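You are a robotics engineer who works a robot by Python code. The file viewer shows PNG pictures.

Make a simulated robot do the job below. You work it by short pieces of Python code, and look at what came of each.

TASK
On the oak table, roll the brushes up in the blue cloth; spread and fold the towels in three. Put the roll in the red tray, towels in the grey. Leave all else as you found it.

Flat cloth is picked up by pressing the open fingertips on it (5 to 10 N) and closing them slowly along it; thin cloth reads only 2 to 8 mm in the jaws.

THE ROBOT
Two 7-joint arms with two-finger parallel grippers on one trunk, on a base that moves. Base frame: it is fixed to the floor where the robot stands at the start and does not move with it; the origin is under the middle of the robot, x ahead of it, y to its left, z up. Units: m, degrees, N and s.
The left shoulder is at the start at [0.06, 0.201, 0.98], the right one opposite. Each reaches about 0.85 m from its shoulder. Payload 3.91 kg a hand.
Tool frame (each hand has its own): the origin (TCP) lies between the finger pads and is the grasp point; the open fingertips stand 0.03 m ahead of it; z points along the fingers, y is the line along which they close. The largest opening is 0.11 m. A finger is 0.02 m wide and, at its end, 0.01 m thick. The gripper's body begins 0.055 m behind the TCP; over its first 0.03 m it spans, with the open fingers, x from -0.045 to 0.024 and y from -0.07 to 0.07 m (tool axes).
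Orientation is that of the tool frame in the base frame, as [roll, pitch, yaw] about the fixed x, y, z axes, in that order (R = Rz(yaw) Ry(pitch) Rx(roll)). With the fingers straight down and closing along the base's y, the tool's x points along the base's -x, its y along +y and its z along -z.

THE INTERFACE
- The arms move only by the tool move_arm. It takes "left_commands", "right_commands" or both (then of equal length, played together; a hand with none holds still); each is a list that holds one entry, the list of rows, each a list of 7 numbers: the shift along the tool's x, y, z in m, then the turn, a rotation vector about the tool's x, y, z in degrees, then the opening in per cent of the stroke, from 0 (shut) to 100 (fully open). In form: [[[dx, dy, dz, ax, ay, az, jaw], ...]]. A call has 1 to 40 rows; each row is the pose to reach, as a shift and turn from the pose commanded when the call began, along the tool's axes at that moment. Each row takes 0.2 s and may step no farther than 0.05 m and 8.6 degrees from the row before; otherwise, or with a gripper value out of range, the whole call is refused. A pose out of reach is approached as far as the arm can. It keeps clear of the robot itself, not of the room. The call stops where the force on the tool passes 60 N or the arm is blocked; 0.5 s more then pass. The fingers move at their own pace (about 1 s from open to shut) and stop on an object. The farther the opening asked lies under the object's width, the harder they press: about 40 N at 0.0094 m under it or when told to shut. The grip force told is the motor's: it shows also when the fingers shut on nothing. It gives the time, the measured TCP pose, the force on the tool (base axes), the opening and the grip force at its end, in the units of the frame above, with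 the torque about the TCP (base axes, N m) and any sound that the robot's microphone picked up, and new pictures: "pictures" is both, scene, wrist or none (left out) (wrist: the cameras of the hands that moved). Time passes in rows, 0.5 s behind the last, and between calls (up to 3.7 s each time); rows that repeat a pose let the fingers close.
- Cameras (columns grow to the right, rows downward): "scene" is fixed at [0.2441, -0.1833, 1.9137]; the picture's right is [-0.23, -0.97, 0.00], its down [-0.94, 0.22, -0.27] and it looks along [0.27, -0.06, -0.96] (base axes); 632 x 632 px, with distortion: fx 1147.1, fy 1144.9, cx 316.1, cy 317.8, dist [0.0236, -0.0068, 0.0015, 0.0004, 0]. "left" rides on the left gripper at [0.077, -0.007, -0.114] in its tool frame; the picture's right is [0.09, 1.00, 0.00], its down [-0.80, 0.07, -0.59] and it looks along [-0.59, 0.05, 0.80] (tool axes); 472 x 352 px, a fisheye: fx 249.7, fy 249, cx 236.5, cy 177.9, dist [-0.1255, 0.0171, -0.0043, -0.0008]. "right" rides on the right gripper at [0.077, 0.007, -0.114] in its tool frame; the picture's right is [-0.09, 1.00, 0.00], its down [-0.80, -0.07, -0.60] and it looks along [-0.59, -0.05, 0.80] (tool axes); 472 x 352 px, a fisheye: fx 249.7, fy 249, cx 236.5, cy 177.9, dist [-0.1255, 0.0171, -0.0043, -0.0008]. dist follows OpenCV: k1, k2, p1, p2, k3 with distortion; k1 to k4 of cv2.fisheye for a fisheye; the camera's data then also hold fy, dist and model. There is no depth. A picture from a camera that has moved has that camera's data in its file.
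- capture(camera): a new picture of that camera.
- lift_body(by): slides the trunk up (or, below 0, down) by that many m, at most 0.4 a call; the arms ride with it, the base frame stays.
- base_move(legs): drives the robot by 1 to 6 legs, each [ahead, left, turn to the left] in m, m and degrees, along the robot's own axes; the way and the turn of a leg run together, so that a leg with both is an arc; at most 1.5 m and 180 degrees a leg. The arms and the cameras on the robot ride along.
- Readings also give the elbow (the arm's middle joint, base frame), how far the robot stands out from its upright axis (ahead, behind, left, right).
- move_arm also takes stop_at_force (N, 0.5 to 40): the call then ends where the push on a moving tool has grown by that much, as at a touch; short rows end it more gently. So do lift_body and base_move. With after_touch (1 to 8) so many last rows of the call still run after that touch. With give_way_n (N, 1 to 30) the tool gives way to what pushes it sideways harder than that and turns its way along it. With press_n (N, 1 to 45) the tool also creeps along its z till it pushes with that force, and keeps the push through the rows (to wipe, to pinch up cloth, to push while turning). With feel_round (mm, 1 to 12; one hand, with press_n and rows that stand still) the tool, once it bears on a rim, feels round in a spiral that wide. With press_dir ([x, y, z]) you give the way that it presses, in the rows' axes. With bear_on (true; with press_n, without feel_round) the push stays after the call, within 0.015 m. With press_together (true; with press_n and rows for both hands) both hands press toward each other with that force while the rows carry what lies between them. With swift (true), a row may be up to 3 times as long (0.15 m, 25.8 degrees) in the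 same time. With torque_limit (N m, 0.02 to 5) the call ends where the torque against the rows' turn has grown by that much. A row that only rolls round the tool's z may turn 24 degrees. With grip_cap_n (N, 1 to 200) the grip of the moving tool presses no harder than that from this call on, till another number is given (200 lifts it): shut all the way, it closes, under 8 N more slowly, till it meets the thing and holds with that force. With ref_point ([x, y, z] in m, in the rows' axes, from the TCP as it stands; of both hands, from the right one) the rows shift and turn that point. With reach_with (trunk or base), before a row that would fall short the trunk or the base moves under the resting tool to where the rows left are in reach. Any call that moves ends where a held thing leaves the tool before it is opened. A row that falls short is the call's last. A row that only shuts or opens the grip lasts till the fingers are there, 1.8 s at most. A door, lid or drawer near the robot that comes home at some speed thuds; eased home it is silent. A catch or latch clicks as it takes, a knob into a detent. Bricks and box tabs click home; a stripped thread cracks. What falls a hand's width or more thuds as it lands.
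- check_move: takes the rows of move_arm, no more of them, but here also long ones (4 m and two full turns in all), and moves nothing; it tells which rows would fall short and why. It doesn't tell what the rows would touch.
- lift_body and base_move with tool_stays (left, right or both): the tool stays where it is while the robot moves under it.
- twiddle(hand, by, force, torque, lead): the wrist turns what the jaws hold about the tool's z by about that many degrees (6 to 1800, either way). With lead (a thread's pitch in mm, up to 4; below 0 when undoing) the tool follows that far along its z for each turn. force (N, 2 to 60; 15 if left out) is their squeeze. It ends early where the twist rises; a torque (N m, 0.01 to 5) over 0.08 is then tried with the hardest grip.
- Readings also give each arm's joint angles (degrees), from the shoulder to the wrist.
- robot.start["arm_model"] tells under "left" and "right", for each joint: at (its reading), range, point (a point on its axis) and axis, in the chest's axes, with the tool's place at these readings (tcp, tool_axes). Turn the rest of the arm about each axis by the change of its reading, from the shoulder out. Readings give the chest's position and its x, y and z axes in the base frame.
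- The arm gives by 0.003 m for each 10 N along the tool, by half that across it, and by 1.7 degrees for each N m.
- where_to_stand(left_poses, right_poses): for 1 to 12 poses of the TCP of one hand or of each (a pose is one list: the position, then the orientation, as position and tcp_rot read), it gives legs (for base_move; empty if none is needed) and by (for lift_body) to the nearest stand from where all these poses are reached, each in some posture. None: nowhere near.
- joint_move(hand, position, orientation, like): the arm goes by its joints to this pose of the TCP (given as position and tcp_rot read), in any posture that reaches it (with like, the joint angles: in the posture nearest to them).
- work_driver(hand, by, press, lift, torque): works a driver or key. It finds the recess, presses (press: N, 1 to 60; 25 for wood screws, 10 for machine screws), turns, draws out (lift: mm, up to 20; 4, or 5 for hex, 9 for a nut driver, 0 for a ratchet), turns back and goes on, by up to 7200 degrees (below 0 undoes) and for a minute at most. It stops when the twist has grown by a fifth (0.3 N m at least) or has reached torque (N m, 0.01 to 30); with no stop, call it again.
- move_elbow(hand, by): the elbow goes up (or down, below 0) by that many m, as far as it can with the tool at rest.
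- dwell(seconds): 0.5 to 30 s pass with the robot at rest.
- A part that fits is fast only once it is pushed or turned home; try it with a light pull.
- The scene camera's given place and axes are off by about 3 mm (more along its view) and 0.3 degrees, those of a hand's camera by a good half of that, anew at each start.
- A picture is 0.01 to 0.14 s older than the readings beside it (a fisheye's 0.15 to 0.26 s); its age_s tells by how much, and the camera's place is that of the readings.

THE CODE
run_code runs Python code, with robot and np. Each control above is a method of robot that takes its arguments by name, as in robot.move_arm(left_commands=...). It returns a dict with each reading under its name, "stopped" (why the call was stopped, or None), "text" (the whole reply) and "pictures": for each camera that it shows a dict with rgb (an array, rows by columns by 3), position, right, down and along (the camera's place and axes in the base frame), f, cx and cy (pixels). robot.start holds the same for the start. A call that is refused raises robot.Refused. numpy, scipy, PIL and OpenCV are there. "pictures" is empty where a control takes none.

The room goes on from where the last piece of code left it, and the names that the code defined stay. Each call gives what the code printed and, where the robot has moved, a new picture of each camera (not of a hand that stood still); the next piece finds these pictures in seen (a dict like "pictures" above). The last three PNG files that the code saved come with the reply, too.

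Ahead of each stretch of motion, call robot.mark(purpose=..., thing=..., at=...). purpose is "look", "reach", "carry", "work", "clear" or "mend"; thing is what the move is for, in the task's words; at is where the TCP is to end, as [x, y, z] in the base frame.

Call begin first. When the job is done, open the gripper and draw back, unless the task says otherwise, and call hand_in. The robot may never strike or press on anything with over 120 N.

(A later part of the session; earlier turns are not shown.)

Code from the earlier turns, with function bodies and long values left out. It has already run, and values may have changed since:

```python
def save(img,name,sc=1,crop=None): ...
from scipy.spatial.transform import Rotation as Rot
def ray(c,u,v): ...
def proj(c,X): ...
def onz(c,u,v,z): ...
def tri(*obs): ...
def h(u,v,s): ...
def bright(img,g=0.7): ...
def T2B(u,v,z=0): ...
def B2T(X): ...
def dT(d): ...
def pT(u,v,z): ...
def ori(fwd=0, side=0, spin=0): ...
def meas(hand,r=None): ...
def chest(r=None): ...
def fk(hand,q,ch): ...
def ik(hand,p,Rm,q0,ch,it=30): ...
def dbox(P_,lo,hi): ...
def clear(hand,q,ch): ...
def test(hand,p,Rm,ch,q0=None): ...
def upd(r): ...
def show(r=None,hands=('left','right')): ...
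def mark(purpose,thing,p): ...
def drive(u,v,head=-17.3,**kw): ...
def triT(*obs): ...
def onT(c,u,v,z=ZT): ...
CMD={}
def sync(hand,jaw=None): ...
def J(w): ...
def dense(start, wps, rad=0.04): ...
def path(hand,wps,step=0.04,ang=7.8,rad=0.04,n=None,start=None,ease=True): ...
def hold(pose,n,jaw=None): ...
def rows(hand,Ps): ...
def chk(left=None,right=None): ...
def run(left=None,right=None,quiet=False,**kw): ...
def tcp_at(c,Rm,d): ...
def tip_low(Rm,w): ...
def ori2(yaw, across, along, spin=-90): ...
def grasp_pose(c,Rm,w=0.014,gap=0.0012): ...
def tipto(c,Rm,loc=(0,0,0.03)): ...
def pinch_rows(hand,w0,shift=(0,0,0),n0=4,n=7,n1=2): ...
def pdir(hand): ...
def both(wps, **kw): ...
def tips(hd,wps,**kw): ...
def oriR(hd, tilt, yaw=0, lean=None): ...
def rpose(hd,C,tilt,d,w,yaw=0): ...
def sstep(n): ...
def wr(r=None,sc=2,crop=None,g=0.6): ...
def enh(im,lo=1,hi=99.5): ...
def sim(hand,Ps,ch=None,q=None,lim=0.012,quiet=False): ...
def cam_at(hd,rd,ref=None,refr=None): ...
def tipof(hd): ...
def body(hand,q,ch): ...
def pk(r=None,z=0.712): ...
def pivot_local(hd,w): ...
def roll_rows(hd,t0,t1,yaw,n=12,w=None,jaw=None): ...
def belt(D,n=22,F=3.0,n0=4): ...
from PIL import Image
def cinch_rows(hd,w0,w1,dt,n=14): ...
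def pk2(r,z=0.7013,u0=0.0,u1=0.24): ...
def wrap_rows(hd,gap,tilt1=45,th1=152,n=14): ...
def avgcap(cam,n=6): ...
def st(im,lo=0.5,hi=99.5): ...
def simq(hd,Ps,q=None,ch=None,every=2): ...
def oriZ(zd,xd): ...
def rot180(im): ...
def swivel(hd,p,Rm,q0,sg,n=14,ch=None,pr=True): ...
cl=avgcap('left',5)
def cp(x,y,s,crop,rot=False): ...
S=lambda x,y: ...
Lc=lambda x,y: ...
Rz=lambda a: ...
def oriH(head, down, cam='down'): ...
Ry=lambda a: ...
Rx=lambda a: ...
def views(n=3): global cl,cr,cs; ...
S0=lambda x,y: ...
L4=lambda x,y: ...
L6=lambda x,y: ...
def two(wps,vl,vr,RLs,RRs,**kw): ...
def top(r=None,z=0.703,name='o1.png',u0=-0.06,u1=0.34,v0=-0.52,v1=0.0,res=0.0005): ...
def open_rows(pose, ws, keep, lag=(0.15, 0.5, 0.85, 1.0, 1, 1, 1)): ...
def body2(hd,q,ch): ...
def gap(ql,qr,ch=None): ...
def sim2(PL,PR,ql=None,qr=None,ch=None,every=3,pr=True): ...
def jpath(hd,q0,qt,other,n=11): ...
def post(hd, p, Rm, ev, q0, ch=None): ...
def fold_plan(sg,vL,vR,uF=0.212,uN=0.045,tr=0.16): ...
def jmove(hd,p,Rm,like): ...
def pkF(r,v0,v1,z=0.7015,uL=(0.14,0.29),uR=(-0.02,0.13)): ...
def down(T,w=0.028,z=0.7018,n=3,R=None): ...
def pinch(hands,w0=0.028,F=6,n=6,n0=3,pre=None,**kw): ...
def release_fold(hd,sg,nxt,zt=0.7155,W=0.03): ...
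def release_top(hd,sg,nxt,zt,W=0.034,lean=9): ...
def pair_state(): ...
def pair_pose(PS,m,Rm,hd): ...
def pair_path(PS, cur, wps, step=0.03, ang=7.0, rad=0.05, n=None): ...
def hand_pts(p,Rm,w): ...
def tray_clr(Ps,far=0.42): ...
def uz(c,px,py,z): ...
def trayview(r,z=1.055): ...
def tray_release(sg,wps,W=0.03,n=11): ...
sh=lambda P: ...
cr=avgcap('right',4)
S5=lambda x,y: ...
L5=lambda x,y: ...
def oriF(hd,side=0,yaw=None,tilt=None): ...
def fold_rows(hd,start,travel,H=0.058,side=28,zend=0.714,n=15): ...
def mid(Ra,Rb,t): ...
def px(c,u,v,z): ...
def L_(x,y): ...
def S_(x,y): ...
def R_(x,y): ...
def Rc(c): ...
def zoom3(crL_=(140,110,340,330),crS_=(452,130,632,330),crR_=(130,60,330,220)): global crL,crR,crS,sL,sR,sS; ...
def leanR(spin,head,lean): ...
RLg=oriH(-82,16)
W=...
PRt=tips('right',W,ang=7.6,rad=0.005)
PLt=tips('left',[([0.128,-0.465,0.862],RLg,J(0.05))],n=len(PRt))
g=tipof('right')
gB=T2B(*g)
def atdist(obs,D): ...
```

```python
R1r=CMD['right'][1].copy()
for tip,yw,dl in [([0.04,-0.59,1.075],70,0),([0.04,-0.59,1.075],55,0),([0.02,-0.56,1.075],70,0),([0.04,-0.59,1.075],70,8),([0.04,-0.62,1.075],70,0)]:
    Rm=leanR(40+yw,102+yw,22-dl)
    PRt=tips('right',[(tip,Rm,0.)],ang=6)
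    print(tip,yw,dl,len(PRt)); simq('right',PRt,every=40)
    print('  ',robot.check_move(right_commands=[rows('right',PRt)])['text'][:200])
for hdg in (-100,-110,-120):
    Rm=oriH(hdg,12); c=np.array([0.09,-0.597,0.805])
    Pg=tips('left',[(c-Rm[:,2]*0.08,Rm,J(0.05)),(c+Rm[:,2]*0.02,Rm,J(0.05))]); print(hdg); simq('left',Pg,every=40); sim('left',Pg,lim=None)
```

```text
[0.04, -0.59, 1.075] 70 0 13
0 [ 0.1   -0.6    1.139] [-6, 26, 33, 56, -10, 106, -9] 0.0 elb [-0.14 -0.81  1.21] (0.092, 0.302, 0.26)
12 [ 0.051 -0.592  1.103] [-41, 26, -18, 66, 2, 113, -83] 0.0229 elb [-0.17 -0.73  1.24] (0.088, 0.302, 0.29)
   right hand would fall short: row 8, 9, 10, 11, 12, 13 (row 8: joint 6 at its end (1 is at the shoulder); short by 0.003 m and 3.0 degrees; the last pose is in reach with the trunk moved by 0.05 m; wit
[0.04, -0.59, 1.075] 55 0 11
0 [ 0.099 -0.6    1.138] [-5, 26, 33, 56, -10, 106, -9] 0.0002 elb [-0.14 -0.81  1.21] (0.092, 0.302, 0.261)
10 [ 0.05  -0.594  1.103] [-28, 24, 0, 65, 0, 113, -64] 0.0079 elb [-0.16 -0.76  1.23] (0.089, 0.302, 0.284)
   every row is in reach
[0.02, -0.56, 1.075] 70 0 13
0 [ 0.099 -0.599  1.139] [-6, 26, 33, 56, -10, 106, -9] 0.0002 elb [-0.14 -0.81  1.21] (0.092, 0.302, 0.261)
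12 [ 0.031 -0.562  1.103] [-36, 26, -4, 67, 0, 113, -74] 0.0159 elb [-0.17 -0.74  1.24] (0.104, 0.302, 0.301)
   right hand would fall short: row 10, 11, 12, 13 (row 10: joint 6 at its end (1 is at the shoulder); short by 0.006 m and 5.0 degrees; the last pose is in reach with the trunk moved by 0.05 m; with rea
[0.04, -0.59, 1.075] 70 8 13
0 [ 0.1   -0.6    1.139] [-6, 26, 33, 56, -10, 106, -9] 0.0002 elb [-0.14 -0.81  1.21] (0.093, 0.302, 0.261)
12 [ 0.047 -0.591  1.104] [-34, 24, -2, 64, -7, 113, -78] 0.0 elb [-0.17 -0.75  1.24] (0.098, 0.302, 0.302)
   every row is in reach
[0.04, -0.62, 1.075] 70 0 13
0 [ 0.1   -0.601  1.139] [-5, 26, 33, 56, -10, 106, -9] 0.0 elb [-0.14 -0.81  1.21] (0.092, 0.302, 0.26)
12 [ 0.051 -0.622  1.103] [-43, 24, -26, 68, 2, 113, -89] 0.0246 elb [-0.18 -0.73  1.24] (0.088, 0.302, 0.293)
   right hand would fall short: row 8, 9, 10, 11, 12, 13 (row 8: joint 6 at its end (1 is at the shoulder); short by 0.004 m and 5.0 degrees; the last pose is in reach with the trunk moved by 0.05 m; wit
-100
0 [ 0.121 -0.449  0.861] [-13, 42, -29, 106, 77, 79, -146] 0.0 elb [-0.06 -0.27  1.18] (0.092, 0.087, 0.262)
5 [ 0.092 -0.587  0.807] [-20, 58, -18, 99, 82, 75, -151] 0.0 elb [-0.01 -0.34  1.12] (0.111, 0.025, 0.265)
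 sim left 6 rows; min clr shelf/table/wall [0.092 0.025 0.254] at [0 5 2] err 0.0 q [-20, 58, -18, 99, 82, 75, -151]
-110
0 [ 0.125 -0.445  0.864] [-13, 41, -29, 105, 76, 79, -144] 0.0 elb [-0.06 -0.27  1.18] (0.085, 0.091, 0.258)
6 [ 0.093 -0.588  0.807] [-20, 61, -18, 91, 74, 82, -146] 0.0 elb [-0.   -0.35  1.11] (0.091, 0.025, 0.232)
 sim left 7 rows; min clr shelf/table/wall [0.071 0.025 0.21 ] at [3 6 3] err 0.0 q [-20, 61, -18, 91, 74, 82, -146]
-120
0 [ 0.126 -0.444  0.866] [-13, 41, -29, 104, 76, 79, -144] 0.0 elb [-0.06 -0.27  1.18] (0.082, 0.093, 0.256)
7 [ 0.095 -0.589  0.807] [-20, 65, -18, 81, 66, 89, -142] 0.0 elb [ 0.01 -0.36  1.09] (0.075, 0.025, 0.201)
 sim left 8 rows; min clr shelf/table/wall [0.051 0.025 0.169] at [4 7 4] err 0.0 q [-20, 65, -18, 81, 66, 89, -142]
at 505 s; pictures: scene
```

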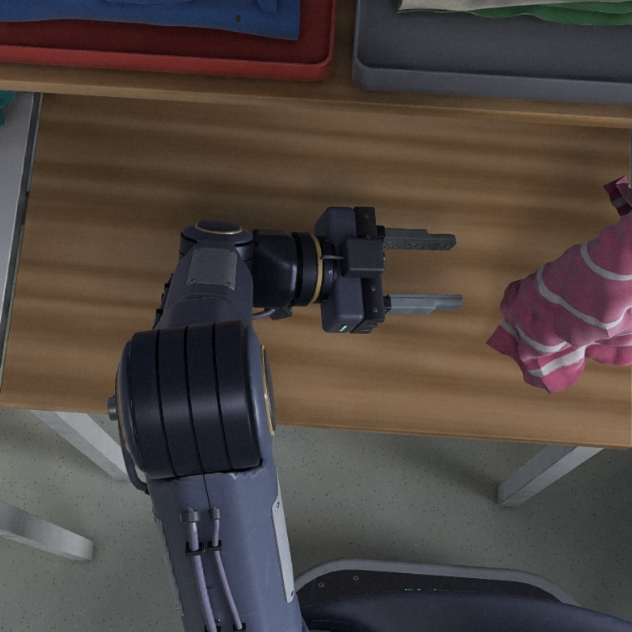

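```python
Rm=leanR(100,162,19); RLg=oriH(-118,13); cg=np.array([0.088,-0.606,0.815])
PRt=tips('right',[([0.04,-0.59,1.08],Rm,0.)],n=14)
PLt=tips('left',[([0.15,-0.475,0.845],oriH(-104,14),J(0.05)),(cg-RLg[:,2]*0.085,RLg,J(0.05))],n=14)
ql,qr=sim2(PLt,PRt,every=4); chk(PLt,PRt)
mark('reach','pink towel: second corner',tipto(cg,RLg))
r=run(left=PLt,right=PRt,pictures='none')
views(4); zoom3((140,120,340,345),(462,230,632,450),(120,10,280,180))
```

```text
0 L [-13, 40, -30, 106, 77, 78, -144] (0.086, 0.097, 0.258) R [-6, 26, 33, 56, -10, 106, -8] (0.093, 0.302, 0.261) gap 0.262 err 0.0002
4 L [-11, 47, -28, 93, 70, 87, -141] (0.064, 0.085, 0.228) R [-5, 27, 36, 57, -11, 111, -24] (0.088, 0.302, 0.266) gap 0.232 err 0.0
8 L [-10, 54, -26, 82, 66, 95, -139] (0.046, 0.073, 0.188) R [-26, 25, 2, 59, 0, 113, -50] (0.091, 0.302, 0.28) gap 0.217 err 0.0016
12 L [-13, 60, -23, 75, 62, 98, -138] (0.039, 0.062, 0.164) R [-35, 24, -9, 64, 0, 113, -69] (0.093, 0.302, 0.292) gap 0.191 err 0.0088
13 L [-13, 61, -22, 75, 62, 99, -138] (0.039, 0.061, 0.163) R [-36, 24, -10, 64, 0, 113, -71] (0.094, 0.302, 0.293) gap 0.188 err 0.0092
 => min gap 0.188 min clr [0.039 0.061 0.163] err 0.0092
 sim left 14 rows; min clr shelf/table/wall [0.039 0.061 0.163] at [12 13 13] err 0.0002 q [-13, 61, -22, 75, 62, 99, -138]
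 sim right 14 rows; min clr shelf/table/wall [0.088 0.302 0.261] at [4 0 0] err 0.0092 q [-36, 24, -10, 64, 0, 113, -71]
Traceback (most recent call last):
  File "code190", line 4, in <module>
    ql,qr=sim2(PLt,PRt,every=4); chk(PLt,PRt)
                                 ~~~^^^^^^^^^
  File "code10", line 67, in chk
    if Ps: sim(hd,Ps); Ps=Ps+hold(Ps[-1],n-len(Ps)); kw[hd+'_commands']=[rows(hd,Ps)[:40]]
           ~~~^^^^^^^
  File "code37", line 8, in sim
    if lim is not None: assert cl[:,0].min()>=lim and cl[:,2].min()>=0.01 and cl[:,1].min()>=0.004 and em<0.004,'path too tight'
                               ^^^^^^^^^^^^^^^^^^^^^^^^^^^^^^^^^^^^^^^^^^^^^^^^^^^^^^^^^^^^^^^^^^^^^^^^^^^^^^^^
AssertionError: path too tight
at 505 s; pictures: none, as the robot has not moved
```

```python
Rm=leanR(100,158,16); cg=np.array([0.088,-0.606,0.812])
PRt=tips('right',[([0.04,-0.59,1.077],Rm,0.)],n=14)
PLt=tips('left',[([0.15,-0.475,0.845],oriH(-104,14),J(0.05)),(cg-RLg[:,2]*0.085,RLg,J(0.05))],n=14)
ql,qr=sim2(PLt,PRt,every=13); chk(PLt,PRt)
mark('reach','pink towel: second corner',tipto(cg,RLg))
r=run(left=PLt,right=PRt,pictures='none')
views(4); zoom3((140,120,340,345),(462,230,632,450),(120,10,280,180))
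```

```text
0 L [-13, 40, -30, 106, 77, 78, -144] (0.086, 0.097, 0.258) R [-6, 26, 33, 56, -10, 106, -8] (0.093, 0.302, 0.261) gap 0.262 err 0.0002
13 L [-13, 61, -22, 75, 62, 99, -138] (0.041, 0.058, 0.163) R [-16, 24, 23, 64, -11, 113, -61] (0.098, 0.302, 0.297) gap 0.189 err 0.0001
 => min gap 0.189 min clr [0.041 0.058 0.163] err 0.0002
 sim left 14 rows; min clr shelf/table/wall [0.041 0.058 0.163] at [11 13 13] err 0.0002 q [-13, 61, -22, 75, 62, 99, -138]
 sim right 14 rows; min clr shelf/table/wall [0.09  0.302 0.261] at [3 0 0] err 0.0002 q [-16, 24, 23, 64, -11, 113, -61]
 check: every row is in reach
t 508.3 stopped: None chest [-0.341 -0.513  0.92 ]
  left p [ 0.1409 -0.5073  0.8379] z [-0.46 -0.86 -0.22] y [ 0.88 -0.47  0.  ] F [-0.1 -0.   0.4] w 0.0499 gf 0.1 q [-13, 61, -22, 75, 62, 98, -138] clr (0.041, 0.059, 0.165)
  right p [ 0.0473 -0.5936  1.1053] z [-0.26  0.1  -0.96] y [-0.95 -0.18  0.24] F [0.  0.9 0.1] w 0.0019 gf 33.0 q [-4, 28, 44, 64, -18, 115, -54] clr (0.1, 0.301, 0.297)
  > left joints allow a turn about the tool's z of: [40.0, -310.0]
  > right joints allow a turn about the tool's z of: [240.0, -120.0]
at 509 s; pictures: scene, right, left, o1.png, o2.png, o3.png
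```

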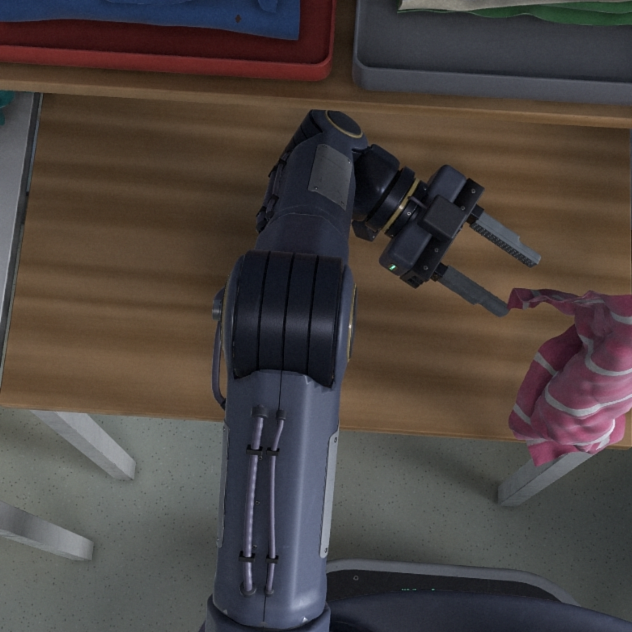

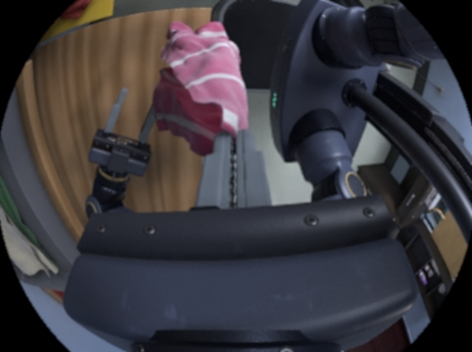

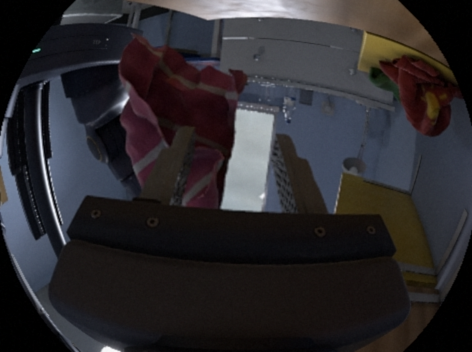

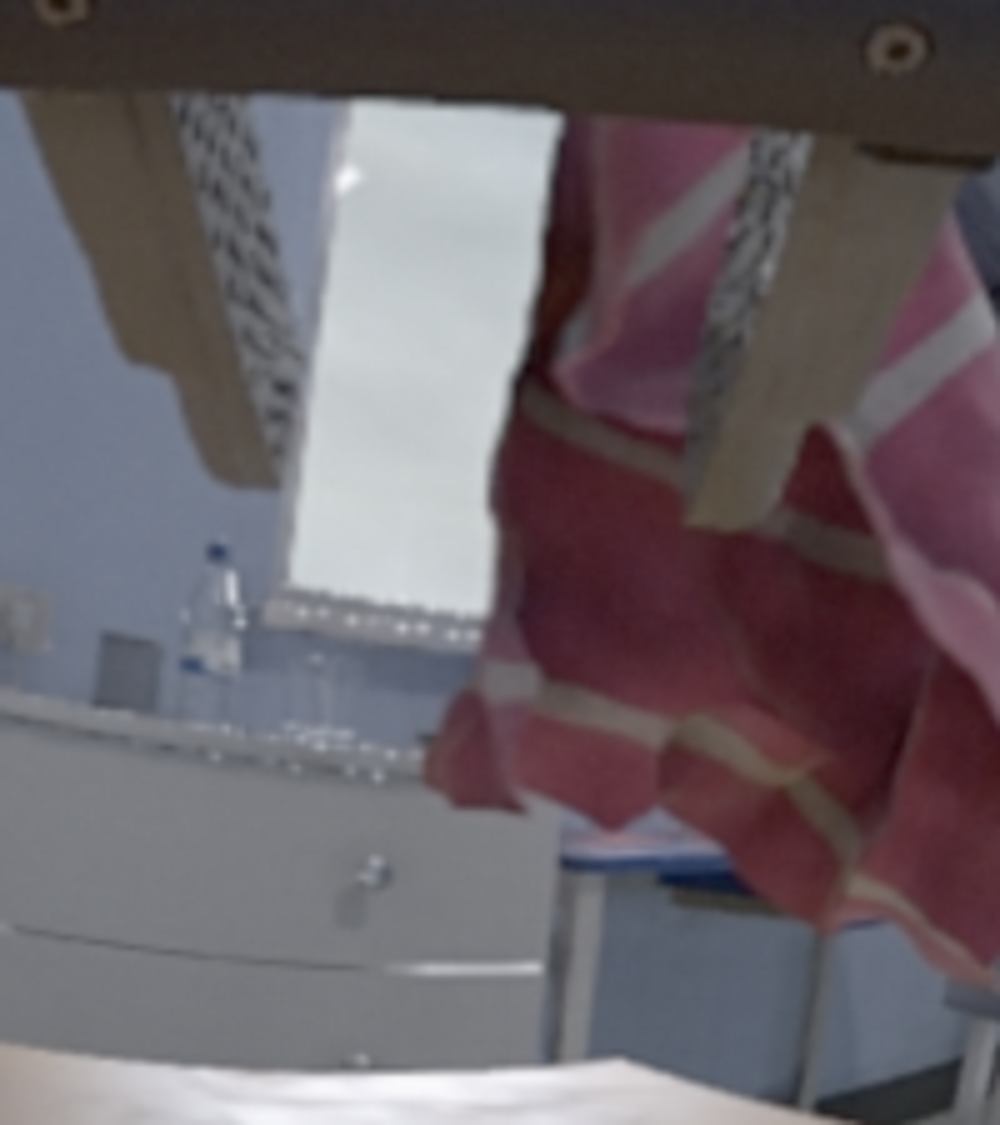

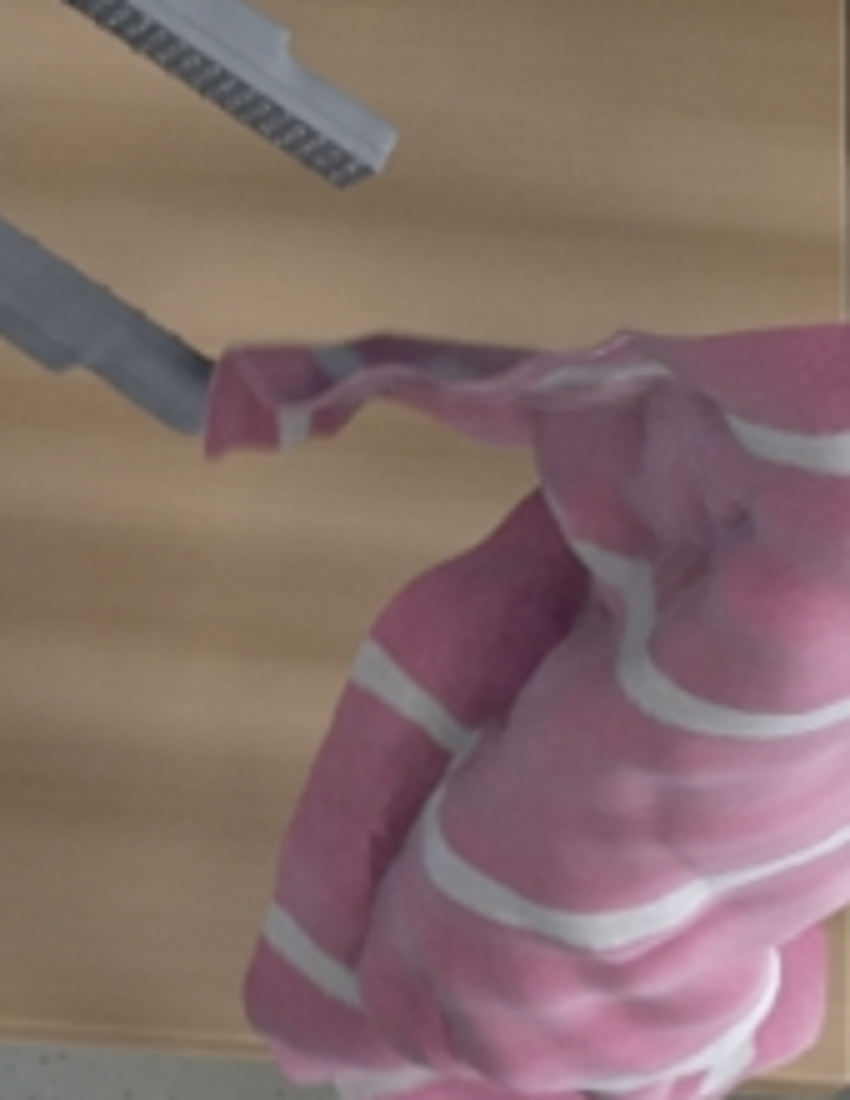

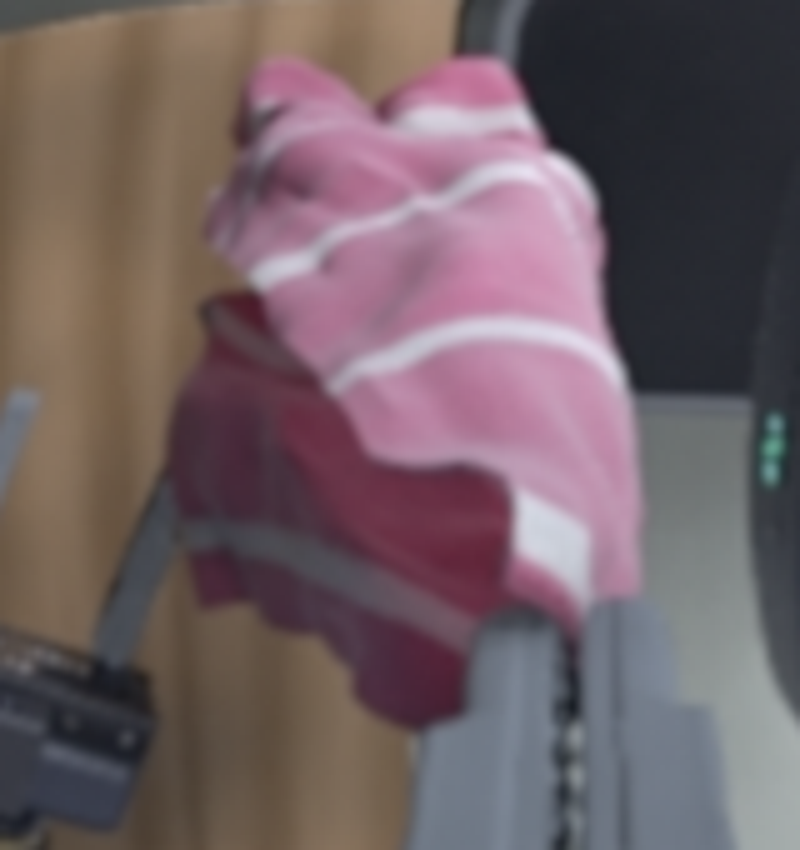

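```python
views(6)
crL=(205,180,295,300); crR=(145,15,215,85); sL=9; sR=14
Image.fromarray(bright(cl['rgb'][::-1,::-1][crL[1]:crL[3],crL[0]:crL[2]],0.5)).resize((90*9,120*9),Image.BICUBIC).save('o1.png')
Image.fromarray(bright(cr['rgb'][crR[1]:crR[3],crR[0]:crR[2]],0.8)).resize((980,980),Image.BICUBIC).save('o2.png')
```

```text
at 510 s; pictures: o1.png, o2.png
```

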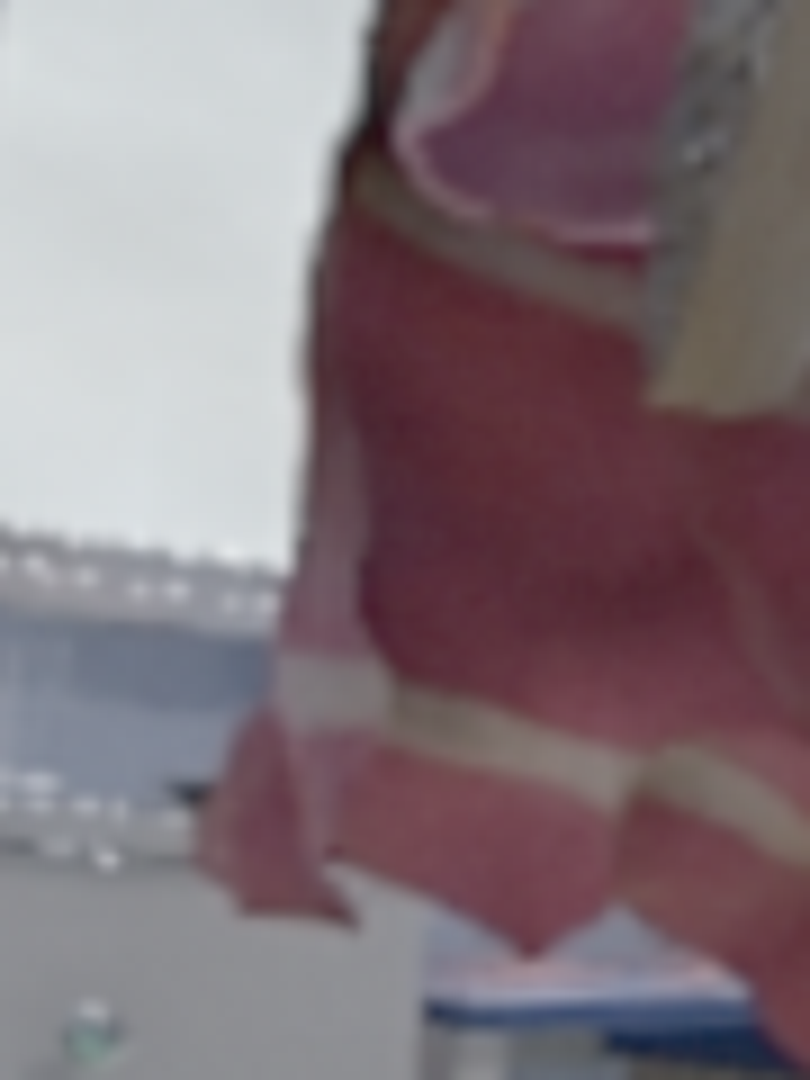

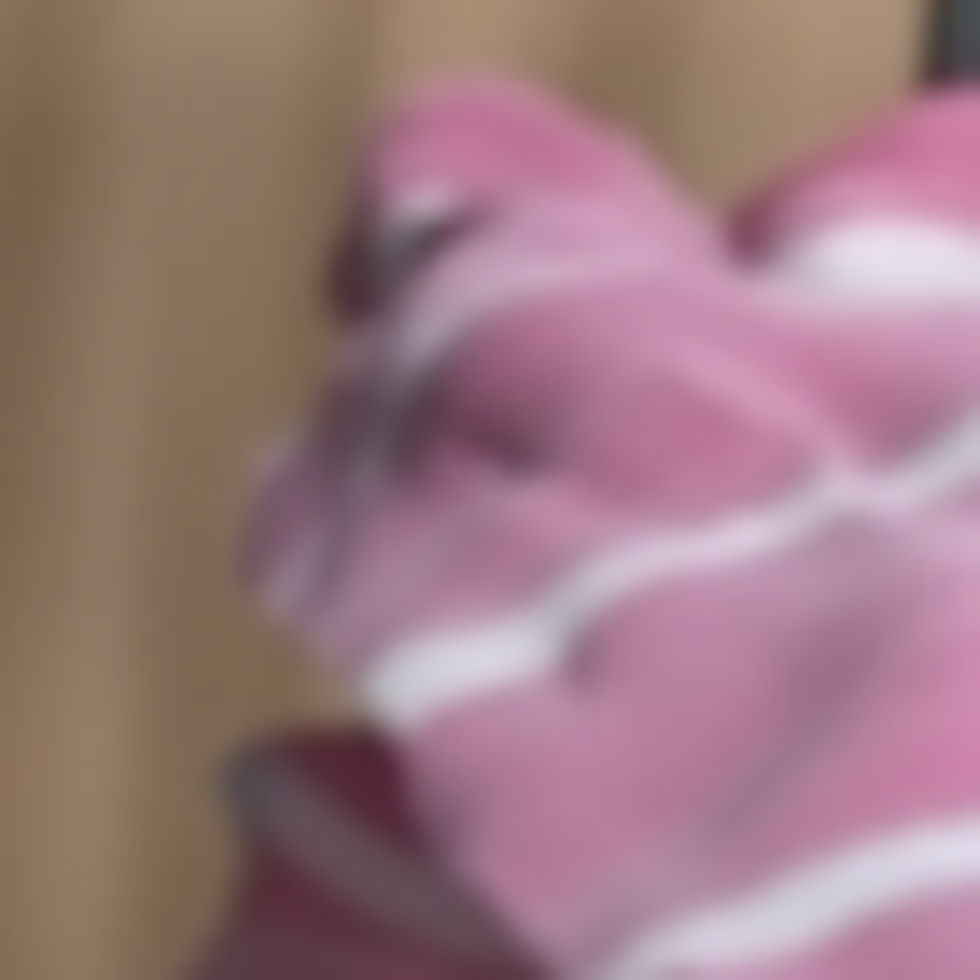

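```python
print('s4 end',triT(L_(350,175),R_(310,610)))
for rr in [(270,460),(240,550),(280,600)]: print(rr,'s5 sil',triT(L_(280,690),R_(*rr)),'s5 end',triT(L_(388,705),R_(*rr)),'corner',triT(L_(335,850),R_(*rr)))
print('knob',triT(L_(195,840),R_(400,110)),triT(L_(355,920),R_(450,75)))
for nm,xy in [('s5 end',(388,705)),('corner',(335,850)),('s5 sil',(280,690))]:
    o,d=ray(*L_(*xy))
    for s in (0.23,0.25,0.27,0.29):
        X=o+d*s; b=proj(cr,X[None])[0]; print(nm,s,B2T(X).round(3),((b-crR[:2]+.5)*14).round(),round(float(np.linalg.norm(B2T(X)-tipof('right'))),3))
print(tipof('left'),tipof('right'))
```

```text
s4 end (array([ 0.0863, -0.5987,  0.8638]), [0.001, 0.001])
(270, 460) s5 sil (array([ 0.0898, -0.6038,  0.8057]), [0.0015, 0.0015]) s5 end (array([ 0.0849, -0.6006,  0.8043]), [0.0072, 0.0072]) corner (array([ 0.0877, -0.5989,  0.7879]), [0.0045, 0.0045])
(240, 550) s5 sil (array([ 0.0942, -0.5926,  0.8049]), [0.0003, 0.0003]) s5 end (array([ 0.0896, -0.5895,  0.8036]), [0.0058, 0.0058]) corner (array([ 0.0923, -0.5874,  0.788 ]), [0.0031, 0.0031])
(280, 600) s5 sil (array([ 0.0926, -0.5872,  0.8049]), [0.0035, 0.0035]) s5 end (array([ 0.088 , -0.5843,  0.8036]), [0.0019, 0.0019]) corner (array([ 0.0907, -0.582 ,  0.7883]), [0.0009, 0.0009])
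knob (array([ 0.077 , -0.6482,  0.788 ]), [0.0008, 0.0008]) (array([ 0.0635, -0.6476,  0.7782]), [0.0096, 0.0096])
s5 end 0.23 [ 0.083 -0.589  0.804] [336. 565.] 0.276
s5 end 0.25 [ 0.073 -0.607  0.806] [423. 429.] 0.273
s5 end 0.27 [ 0.063 -0.624  0.807] [514. 294.] 0.273
s5 end 0.29 [ 0.054 -0.642  0.808] [609. 161.] 0.273
corner 0.23 [ 0.086 -0.592  0.788] [310. 523.] 0.292
corner 0.25 [ 0.077 -0.609  0.788] [392. 389.] 0.291
corner 0.27 [ 0.067 -0.627  0.788] [477. 257.] 0.292
corner 0.29 [ 0.058 -0.645  0.788] [564. 126.] 0.294
s5 sil 0.23 [ 0.093 -0.595  0.805] [255. 536.] 0.277
s5 sil 0.25 [ 0.084 -0.612  0.807] [334. 396.] 0.274
s5 sil 0.27 [ 0.075 -0.63   0.808] [417. 257.] 0.274
s5 sil 0.29 [ 0.066 -0.648  0.809] [504. 119.] 0.275
[ 0.12727606 -0.53318934  0.83120397] [ 0.03949462 -0.59054829  1.07648353]
at 510 s; pictures: none, as the robot has not moved
```

```python
RLg2=oriH(-113,13); ce=np.array([0.0875,-0.6125,0.800])
Pg=tips('left',[(ce-RLg2[:,2]*0.05,RLg2,J(0.05)),(ce,RLg2,J(0.05))],step=0.018,rad=0.02)
chk(left=Pg)
r=run(left=Pg,pictures='none')
views(3)
Image.fromarray(bright(cl['rgb'][::-1,::-1][120:300,150:330],0.5)).resize((900,900),Image.BICUBIC).save('o1.png')
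Image.fromarray(bright(cr['rgb'][15:135,110:230],0.7)).resize((960,960),Image.BICUBIC).save('o2.png')
```

```text
sim left 7 rows; min clr shelf/table/wall [0.046 0.027 0.17 ] at [0 6 0] err 0.0 q [-20, 62, -19, 87, 70, 84, -144]
 check: every row is in reach
t 512.1 stopped: None chest [-0.341 -0.513  0.92 ]
  left p [ 0.099  -0.5862  0.8065] z [-0.38 -0.89 -0.23] y [ 0.92 -0.39 -0.  ] F [-0.1 -0.1  0.5] w 0.0499 gf 0.1 q [-20, 62, -18, 87, 70, 84, -144] clr (0.083, 0.028, 0.219)
  > left joints allow a turn about the tool's z of: [30.0, -320.0]
at 512 s; pictures: scene, left, o1.png, o2.png
```

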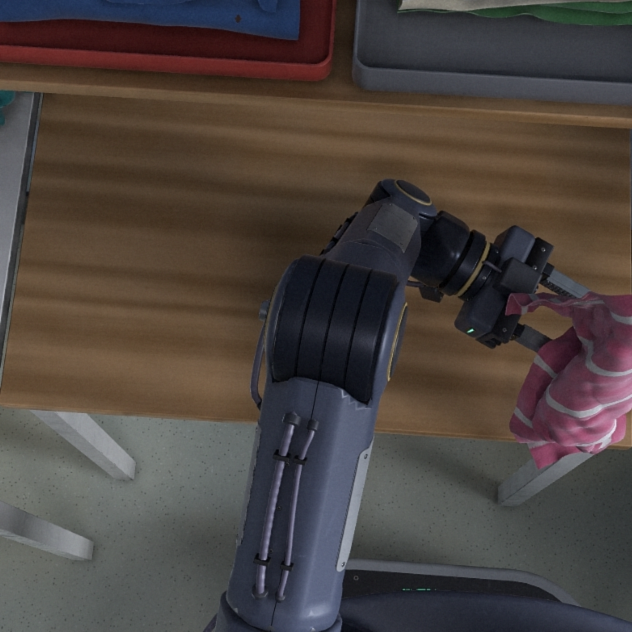

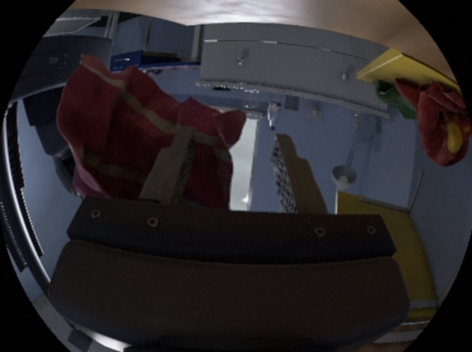

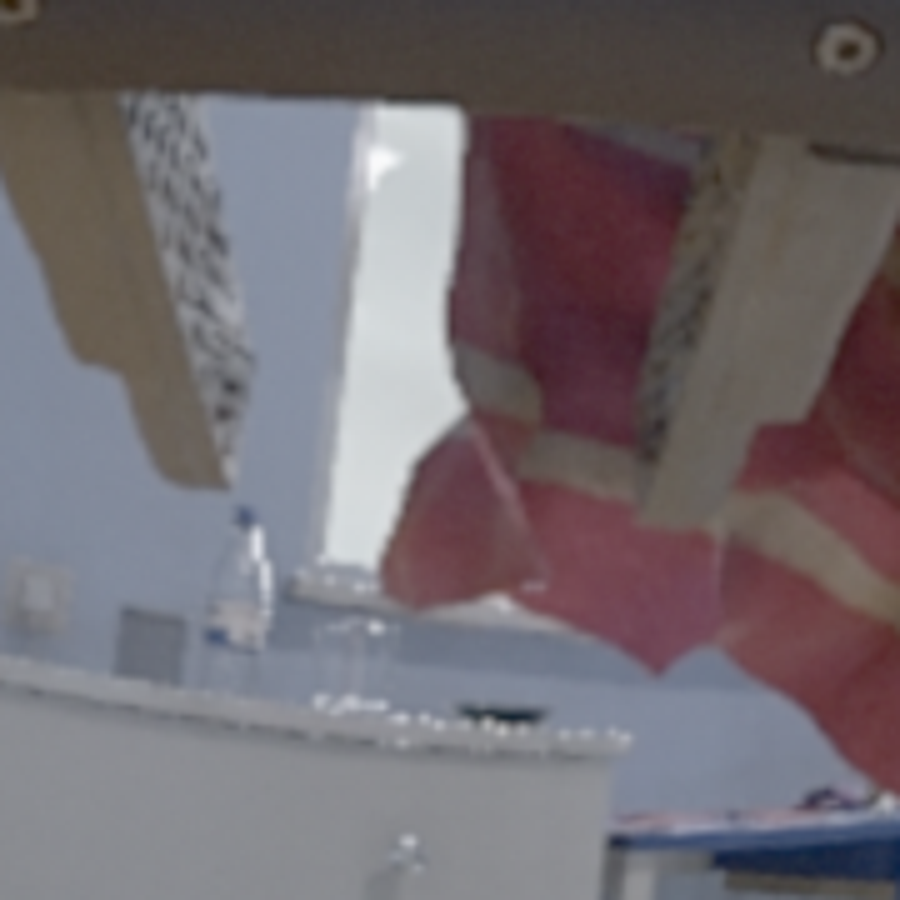

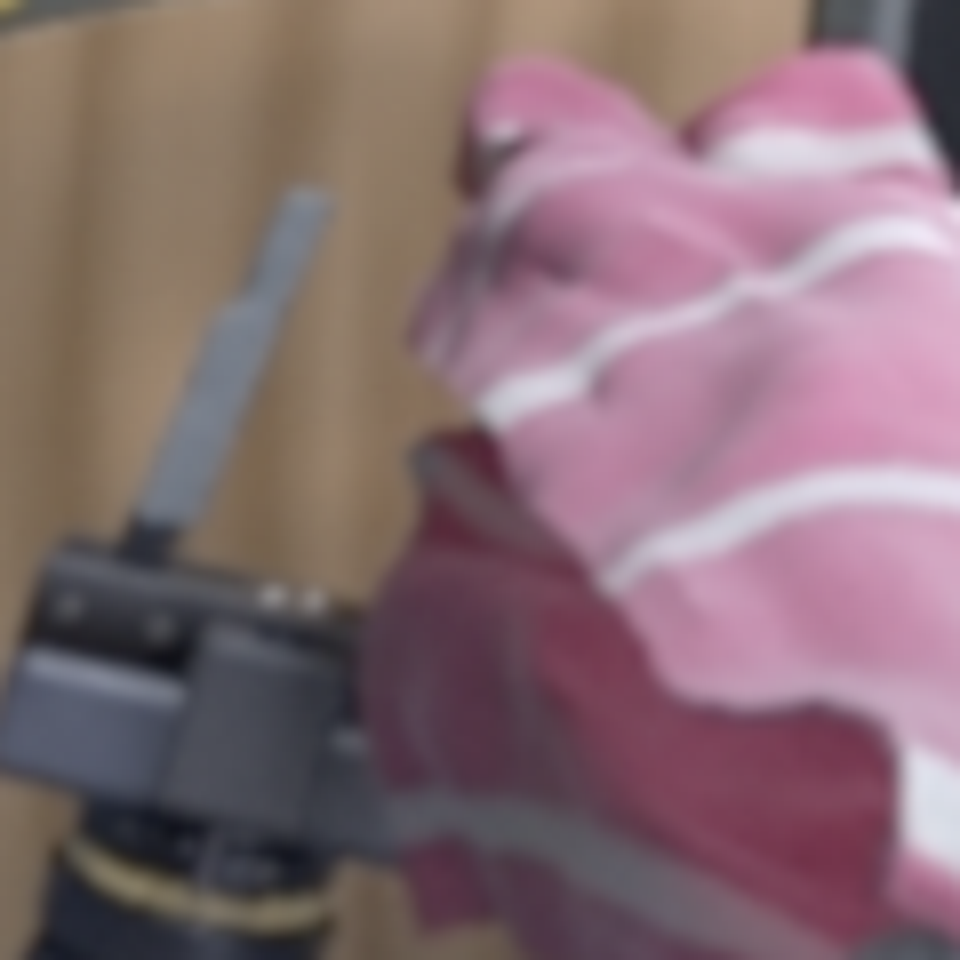

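```python
crL=(150,120,330,300); sL=5
def x2(a,b,obs):
    a,b=np.array(a),np.array(b); d1=(b-a)/np.linalg.norm(b-a); o,d=ray(*obs); o2=B2T(o); d2=B2T(o+d)-o2
    t=np.linalg.lstsq(np.stack([d1,-d2],1),o2-a,rcond=None)[0]; X=(a+d1*t[0]+o2+d2*t[1])/2
    p,Rm,_=CMD['left']; return X.round(4),(Rm.T@(X-p)).round(4),round(float(np.linalg.norm(a+d1*t[0]-o2-d2*t[1])),4)
print('s5 end',x2([0.083,-0.589,0.804],[0.054,-0.642,0.808],L_(540,410)))
print('s5 sil',x2([0.093,-0.595,0.805],[0.066,-0.648,0.809],L_(458,370)))
print('corner',x2([0.086,-0.592,0.788],[0.058,-0.645,0.788],L_(545,585)),x2([0.086,-0.592,0.788],[0.058,-0.645,0.788],L_(510,500)))
```

```text
s5 end (array([ 0.0763, -0.602 ,  0.8049]), array([-0.0038, -0.0147,  0.0232]), 0.0006)
s5 sil (array([ 0.0915, -0.5962,  0.8054]), array([-0.0017, -0.0029,  0.0121]), 0.0016)
corner (array([ 0.0575, -0.6406,  0.7883]), array([ 0.0026, -0.0167,  0.0688]), 0.005) (array([ 0.0879, -0.5867,  0.7882]), array([ 0.0167, -0.01  ,  0.0089]), 0.0017)
at 512 s; pictures: none, as the robot has not moved
```

```python
p,Rm,_=CMD['left']; q_=p+Rm@[0.001,-0.004,0.007]
Pg=[[p+(q_-p)*0.6,Rm,J(0.04)],[q_,Rm,J(0.028)],[q_,Rm,J(0.014)],[q_,Rm,0.],[q_,Rm,0.],[q_,Rm,0.]]
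r=run(left=Pg,grip_cap_n=30,pictures='none')
views(3)
Image.fromarray(bright(cl['rgb'][::-1,::-1][120:300,150:330],0.5)).resize((900,900),Image.BICUBIC).save('o1.png')
Image.fromarray(bright(cr['rgb'][15:135,110:230],0.7)).resize((960,960),Image.BICUBIC).save('o2.png')
print(tipof('left'),tipof('right'),np.linalg.norm(tipof('left')-tipof('right')))
```

```text
t 514.5 stopped: None chest [-0.341 -0.514  0.921]
  left p [ 0.0927 -0.59    0.8044] z [-0.38 -0.9  -0.22] y [ 0.92 -0.39 -0.  ] F [-0.1 -0.3  0.4] w 0.0019 gf 39.7 q [-21, 62, -19, 88, 71, 84, -145] clr (0.087, 0.025, 0.225)
  > left joints allow a turn about the tool's z of: [30.0, -320.0]
[ 0.08122488 -0.61695641  0.79770259] [ 0.03949462 -0.59054829  1.07648353] 0.28312120530590207
at 515 s; pictures: scene, left, o1.png, o2.png
```

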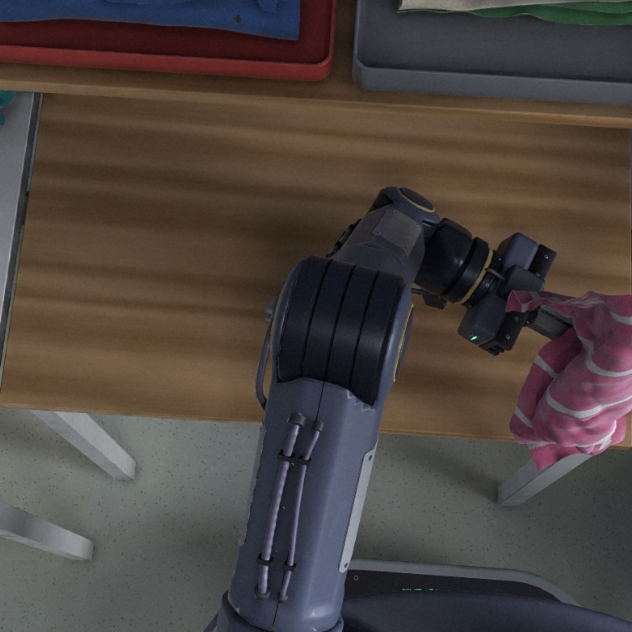

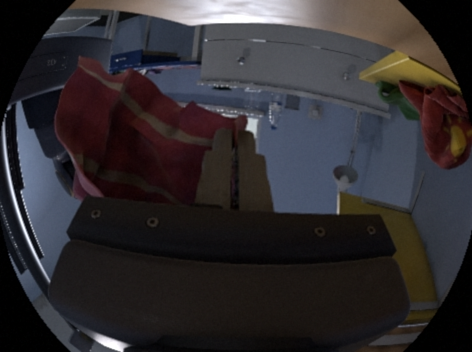

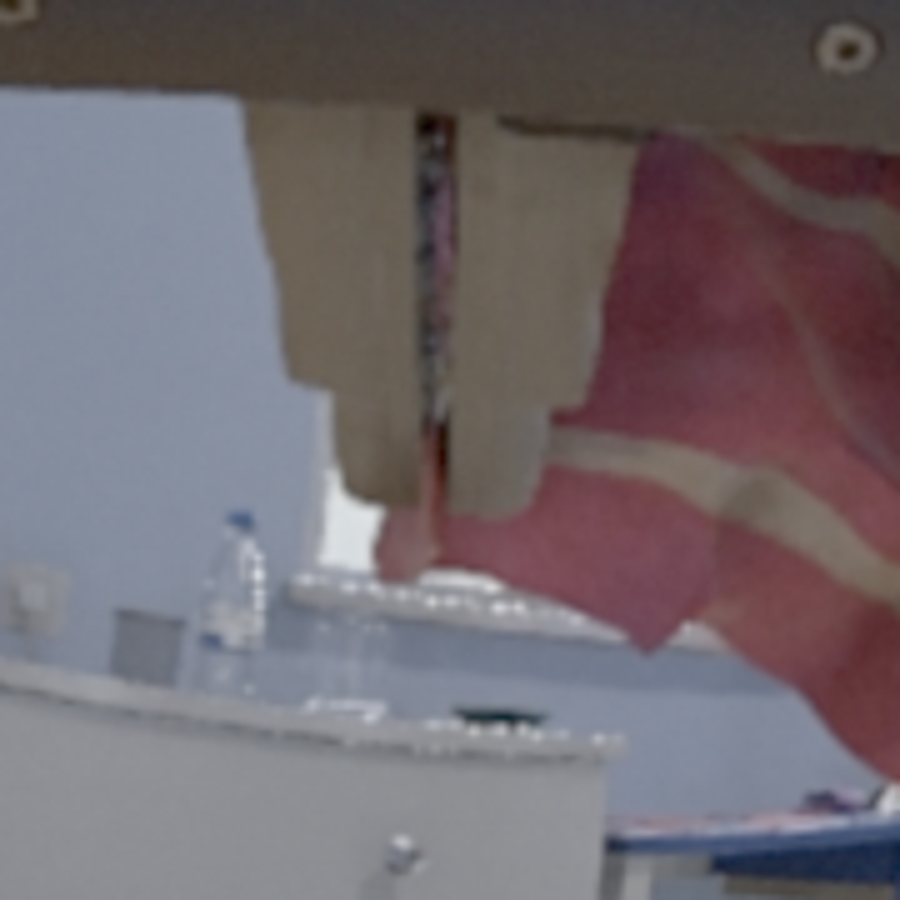

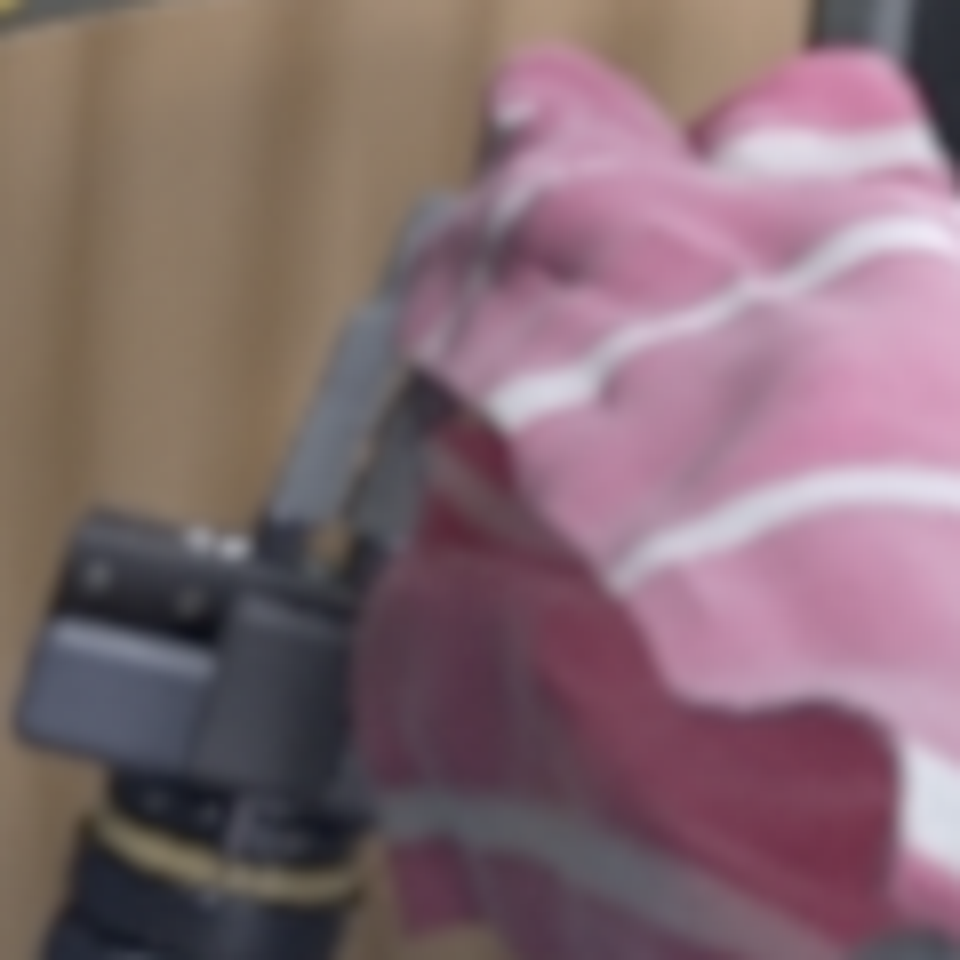

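```python
tl0,tr0=tipof('left'),tipof('right'); RL0,RR0=CMD['left'][1].copy(),CMD['right'][1].copy()
RLe=oriZ([0.21,-0.14,-0.97],[0.03,0.99,-0.14]); RRe=leanR(158,78,30)
VL,VR=-0.322,-0.598
tre=np.array([0.03,VR,0.975]); N=17
d0=tl0-tr0; PL=[];PR=[]
RLm=oriH(-92,35)
for t in sstep(N):
    tr=tr0+(tre-tr0)*t; ph=np.arctan2(d0[1],-d0[2])*(1-t)+np.pi/2*t; du=d0[0]*(1-t); D=0.280+(0.276-0.280)*min(1,t*3)
    rr=np.sqrt(D*D-du*du); tl=tr+[du,rr*np.sin(ph),-rr*np.cos(ph)]
    Rl=mid(RL0,RLm,t/0.45) if t<0.45 else mid(RLm,RLe,(t-0.45)/0.55); Rr=mid(RR0,RRe,min(1,t*1.1))
    PL.append([tipto(tl,Rl),Rl,0.]); PR.append([tipto(tr,Rr),Rr,0.])
def steps(hd,Ps):
    Q=[CMD[hd]]+Ps; return round(max(np.linalg.norm(b[0]-a[0]) for a,b in zip(Q[:-1],Q[1:])),4),round(max(np.degrees(Rot.from_matrix(b[1]@a[1].T).magnitude()) for a,b in zip(Q[:-1],Q[1:])),1)
print(steps('left',PL),steps('right',PR))
ql,qr=sim2(PL,PR,every=2); chk(PL,PR)
CL0,CR0=CMD['left'],CMD['right']
wps=[(-0.04,0.93),(-0.035,0.775),(0.07,0.735),(0.205,0.718)]
CMD['left'],CMD['right']=PL[-1],PR[-1]
DL,DR=two(wps,VL,VR,[RLe]*4,[RRe]*4,step=0.025)
CMD['left'],CMD['right']=CL0,CR0
sim2(DL,DR,ql=ql,qr=qr,every=4)
```

```text
(np.float64(0.0297), np.float64(5.7)) (np.float64(0.0073), np.float64(4.9))
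0 L [-20, 60, -20, 91, 71, 83, -146] (0.088, 0.028, 0.231) R [-4, 27, 44, 66, -18, 113, -56] (0.098, 0.302, 0.299) gap 0.159 err 0.0001
2 L [-19, 53, -26, 100, 69, 79, -149] (0.101, 0.039, 0.259) R [1, 23, 46, 73, -18, 106, -66] (0.1, 0.302, 0.317) gap 0.184 err 0.0
4 L [-19, 46, -32, 107, 66, 75, -149] (0.108, 0.062, 0.289) R [6, 19, 49, 79, -17, 98, -76] (0.104, 0.302, 0.327) gap 0.208 err 0.0
6 L [-20, 37, -39, 113, 61, 71, -147] (0.107, 0.096, 0.312) R [12, 15, 51, 85, -15, 91, -86] (0.11, 0.302, 0.333) gap 0.236 err 0.0
8 L [-27, 27, -47, 115, 51, 66, -139] (0.111, 0.15, 0.327) R [18, 11, 53, 91, -12, 83, -99] (0.114, 0.302, 0.333) gap 0.245 err 0.0
10 L [-40, 16, -55, 115, 34, 61, -124] (0.113, 0.214, 0.338) R [24, 7, 54, 97, -7, 76, -113] (0.108, 0.301, 0.333) gap 0.245 err 0.0001
12 L [-58, 3, -61, 113, 10, 59, -99] (0.121, 0.264, 0.35) R [30, 4, 54, 102, 0, 69, -128] (0.103, 0.301, 0.332) gap 0.243 err 0.0
14 L [-66, -7, -53, 110, -15, 66, -74] (0.127, 0.298, 0.362) R [34, 2, 53, 106, 6, 65, -143] (0.099, 0.301, 0.331) gap 0.228 err 0.0001
16 L [-67, -8, -46, 107, -23, 72, -65] (0.134, 0.298, 0.369) R [34, 2, 52, 107, 6, 63, -143] (0.099, 0.301, 0.332) gap 0.215 err 0.0
 => min gap 0.159 min clr [0.088 0.028 0.231] err 0.0001
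 sim left 17 rows; min clr shelf/table/wall [0.088 0.028 0.231] at [0 0 0] err 0.0001 q [-67, -8, -46, 107, -23, 72, -65]
 sim right 17 rows; min clr shelf/table/wall [0.098 0.301 0.299] at [0 9 0] err 0.0001 q [34, 2, 52, 107, 6, 63, -143]
 check: every row is in reach
dist 0.276 0.276
0 L [-67, -11, -44, 110, -24, 72, -63] (0.145, 0.298, 0.38) R [35, -1, 52, 110, 9, 62, -146] (0.109, 0.301, 0.343) gap 0.215 err 0.0
4 L [-65, -21, -39, 129, -32, 65, -53] (0.207, 0.282, 0.437) R [36, -9, 47, 128, 19, 51, -158] (0.167, 0.241, 0.401) gap 0.215 err 0.0
8 L [-66, -5, -59, 140, -31, 36, -62] (0.224, 0.188, 0.433) R [35, 12, 46, 137, 0, 27, -149] (0.185, 0.148, 0.397) gap 0.215 err 0.0
12 L [-35, 23, -42, 130, 11, 20, -105] (0.188, 0.121, 0.361) R [24, 30, 32, 125, -17, 22, -141] (0.163, 0.088, 0.324) gap 0.215 err 0.0
16 L [-24, 36, -33, 112, 17, 25, -109] (0.103, 0.091, 0.267) R [21, 42, 29, 106, -19, 30, -143] (0.098, 0.069, 0.231) gap 0.215 err 0.0
20 L [-19, 45, -31, 95, 18, 33, -108] (0.051, 0.082, 0.194) R [18, 51, 28, 89, -20, 39, -145] (0.056, 0.06, 0.157) gap 0.215 err 0.0001
 => min gap 0.215 min clr [0.051 0.06  0.157] err 0.0001
at 515 s; pictures: scene
```

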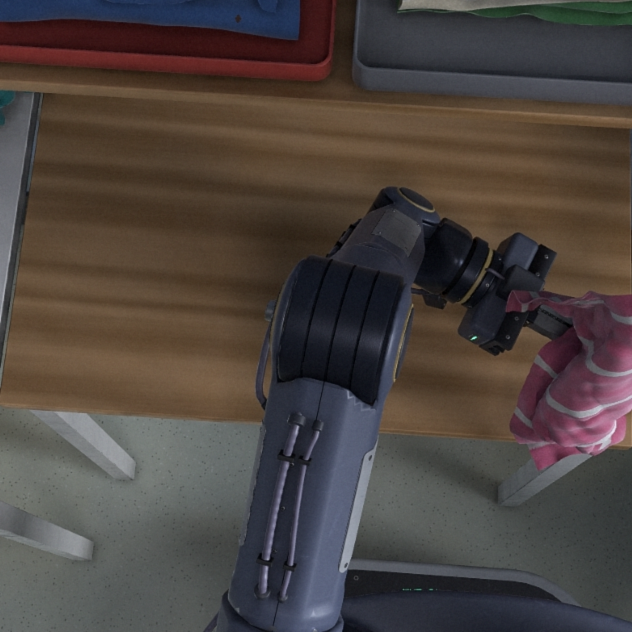

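```python
mark('work','spread the pink towel between the hands',PL[-1][0])
r=run(left=PL,right=PR,pictures='both')
print(tipof('left'),tipof('right'),np.linalg.norm(tipof('left')-tipof('right')))
views(3)
a=Image.fromarray(bright(cl['rgb'][0:220,110:370],0.55)).resize((910,770),Image.BICUBIC)
b=Image.fromarray(bright(cr['rgb'][0:220,110:370],0.8)).resize((910,770),Image.BICUBIC)
save(np.hstack([np.array(a),np.array(b)]),'o2.png')
```

```text
t 518.5 stopped: None chest [-0.342 -0.513  0.92 ]
  left p [ 0.0239 -0.3178  1.0042] z [ 0.21 -0.14 -0.97] y [ 0.98 -0.    0.21] F [ 0.3 -0.5 -0.1] w 0.0019 gf 39.8 q [-66, -8, -44, 107, -22, 73, -66] clr (0.135, 0.298, 0.37)
  right p [ 0.0269 -0.6124  1.001 ] z [ 0.11  0.49 -0.87] y [-0.35 -0.8  -0.49] F [-0.   1.5  0.1] w 0.002 gf 33.4 q [34, 2, 52, 107, 6, 63, -143] clr (0.101, 0.302, 0.334)
  > left joints allow a turn about the tool's z of: [140.0, -240.0]
  > right joints allow a turn about the tool's z of: [310.0, -30.0]
[ 0.03014454 -0.32185045  0.97514612] [ 0.03010128 -0.59770515  0.97503629] 0.27585472216202306
at 519 s; pictures: scene, right, left, o2.png
```

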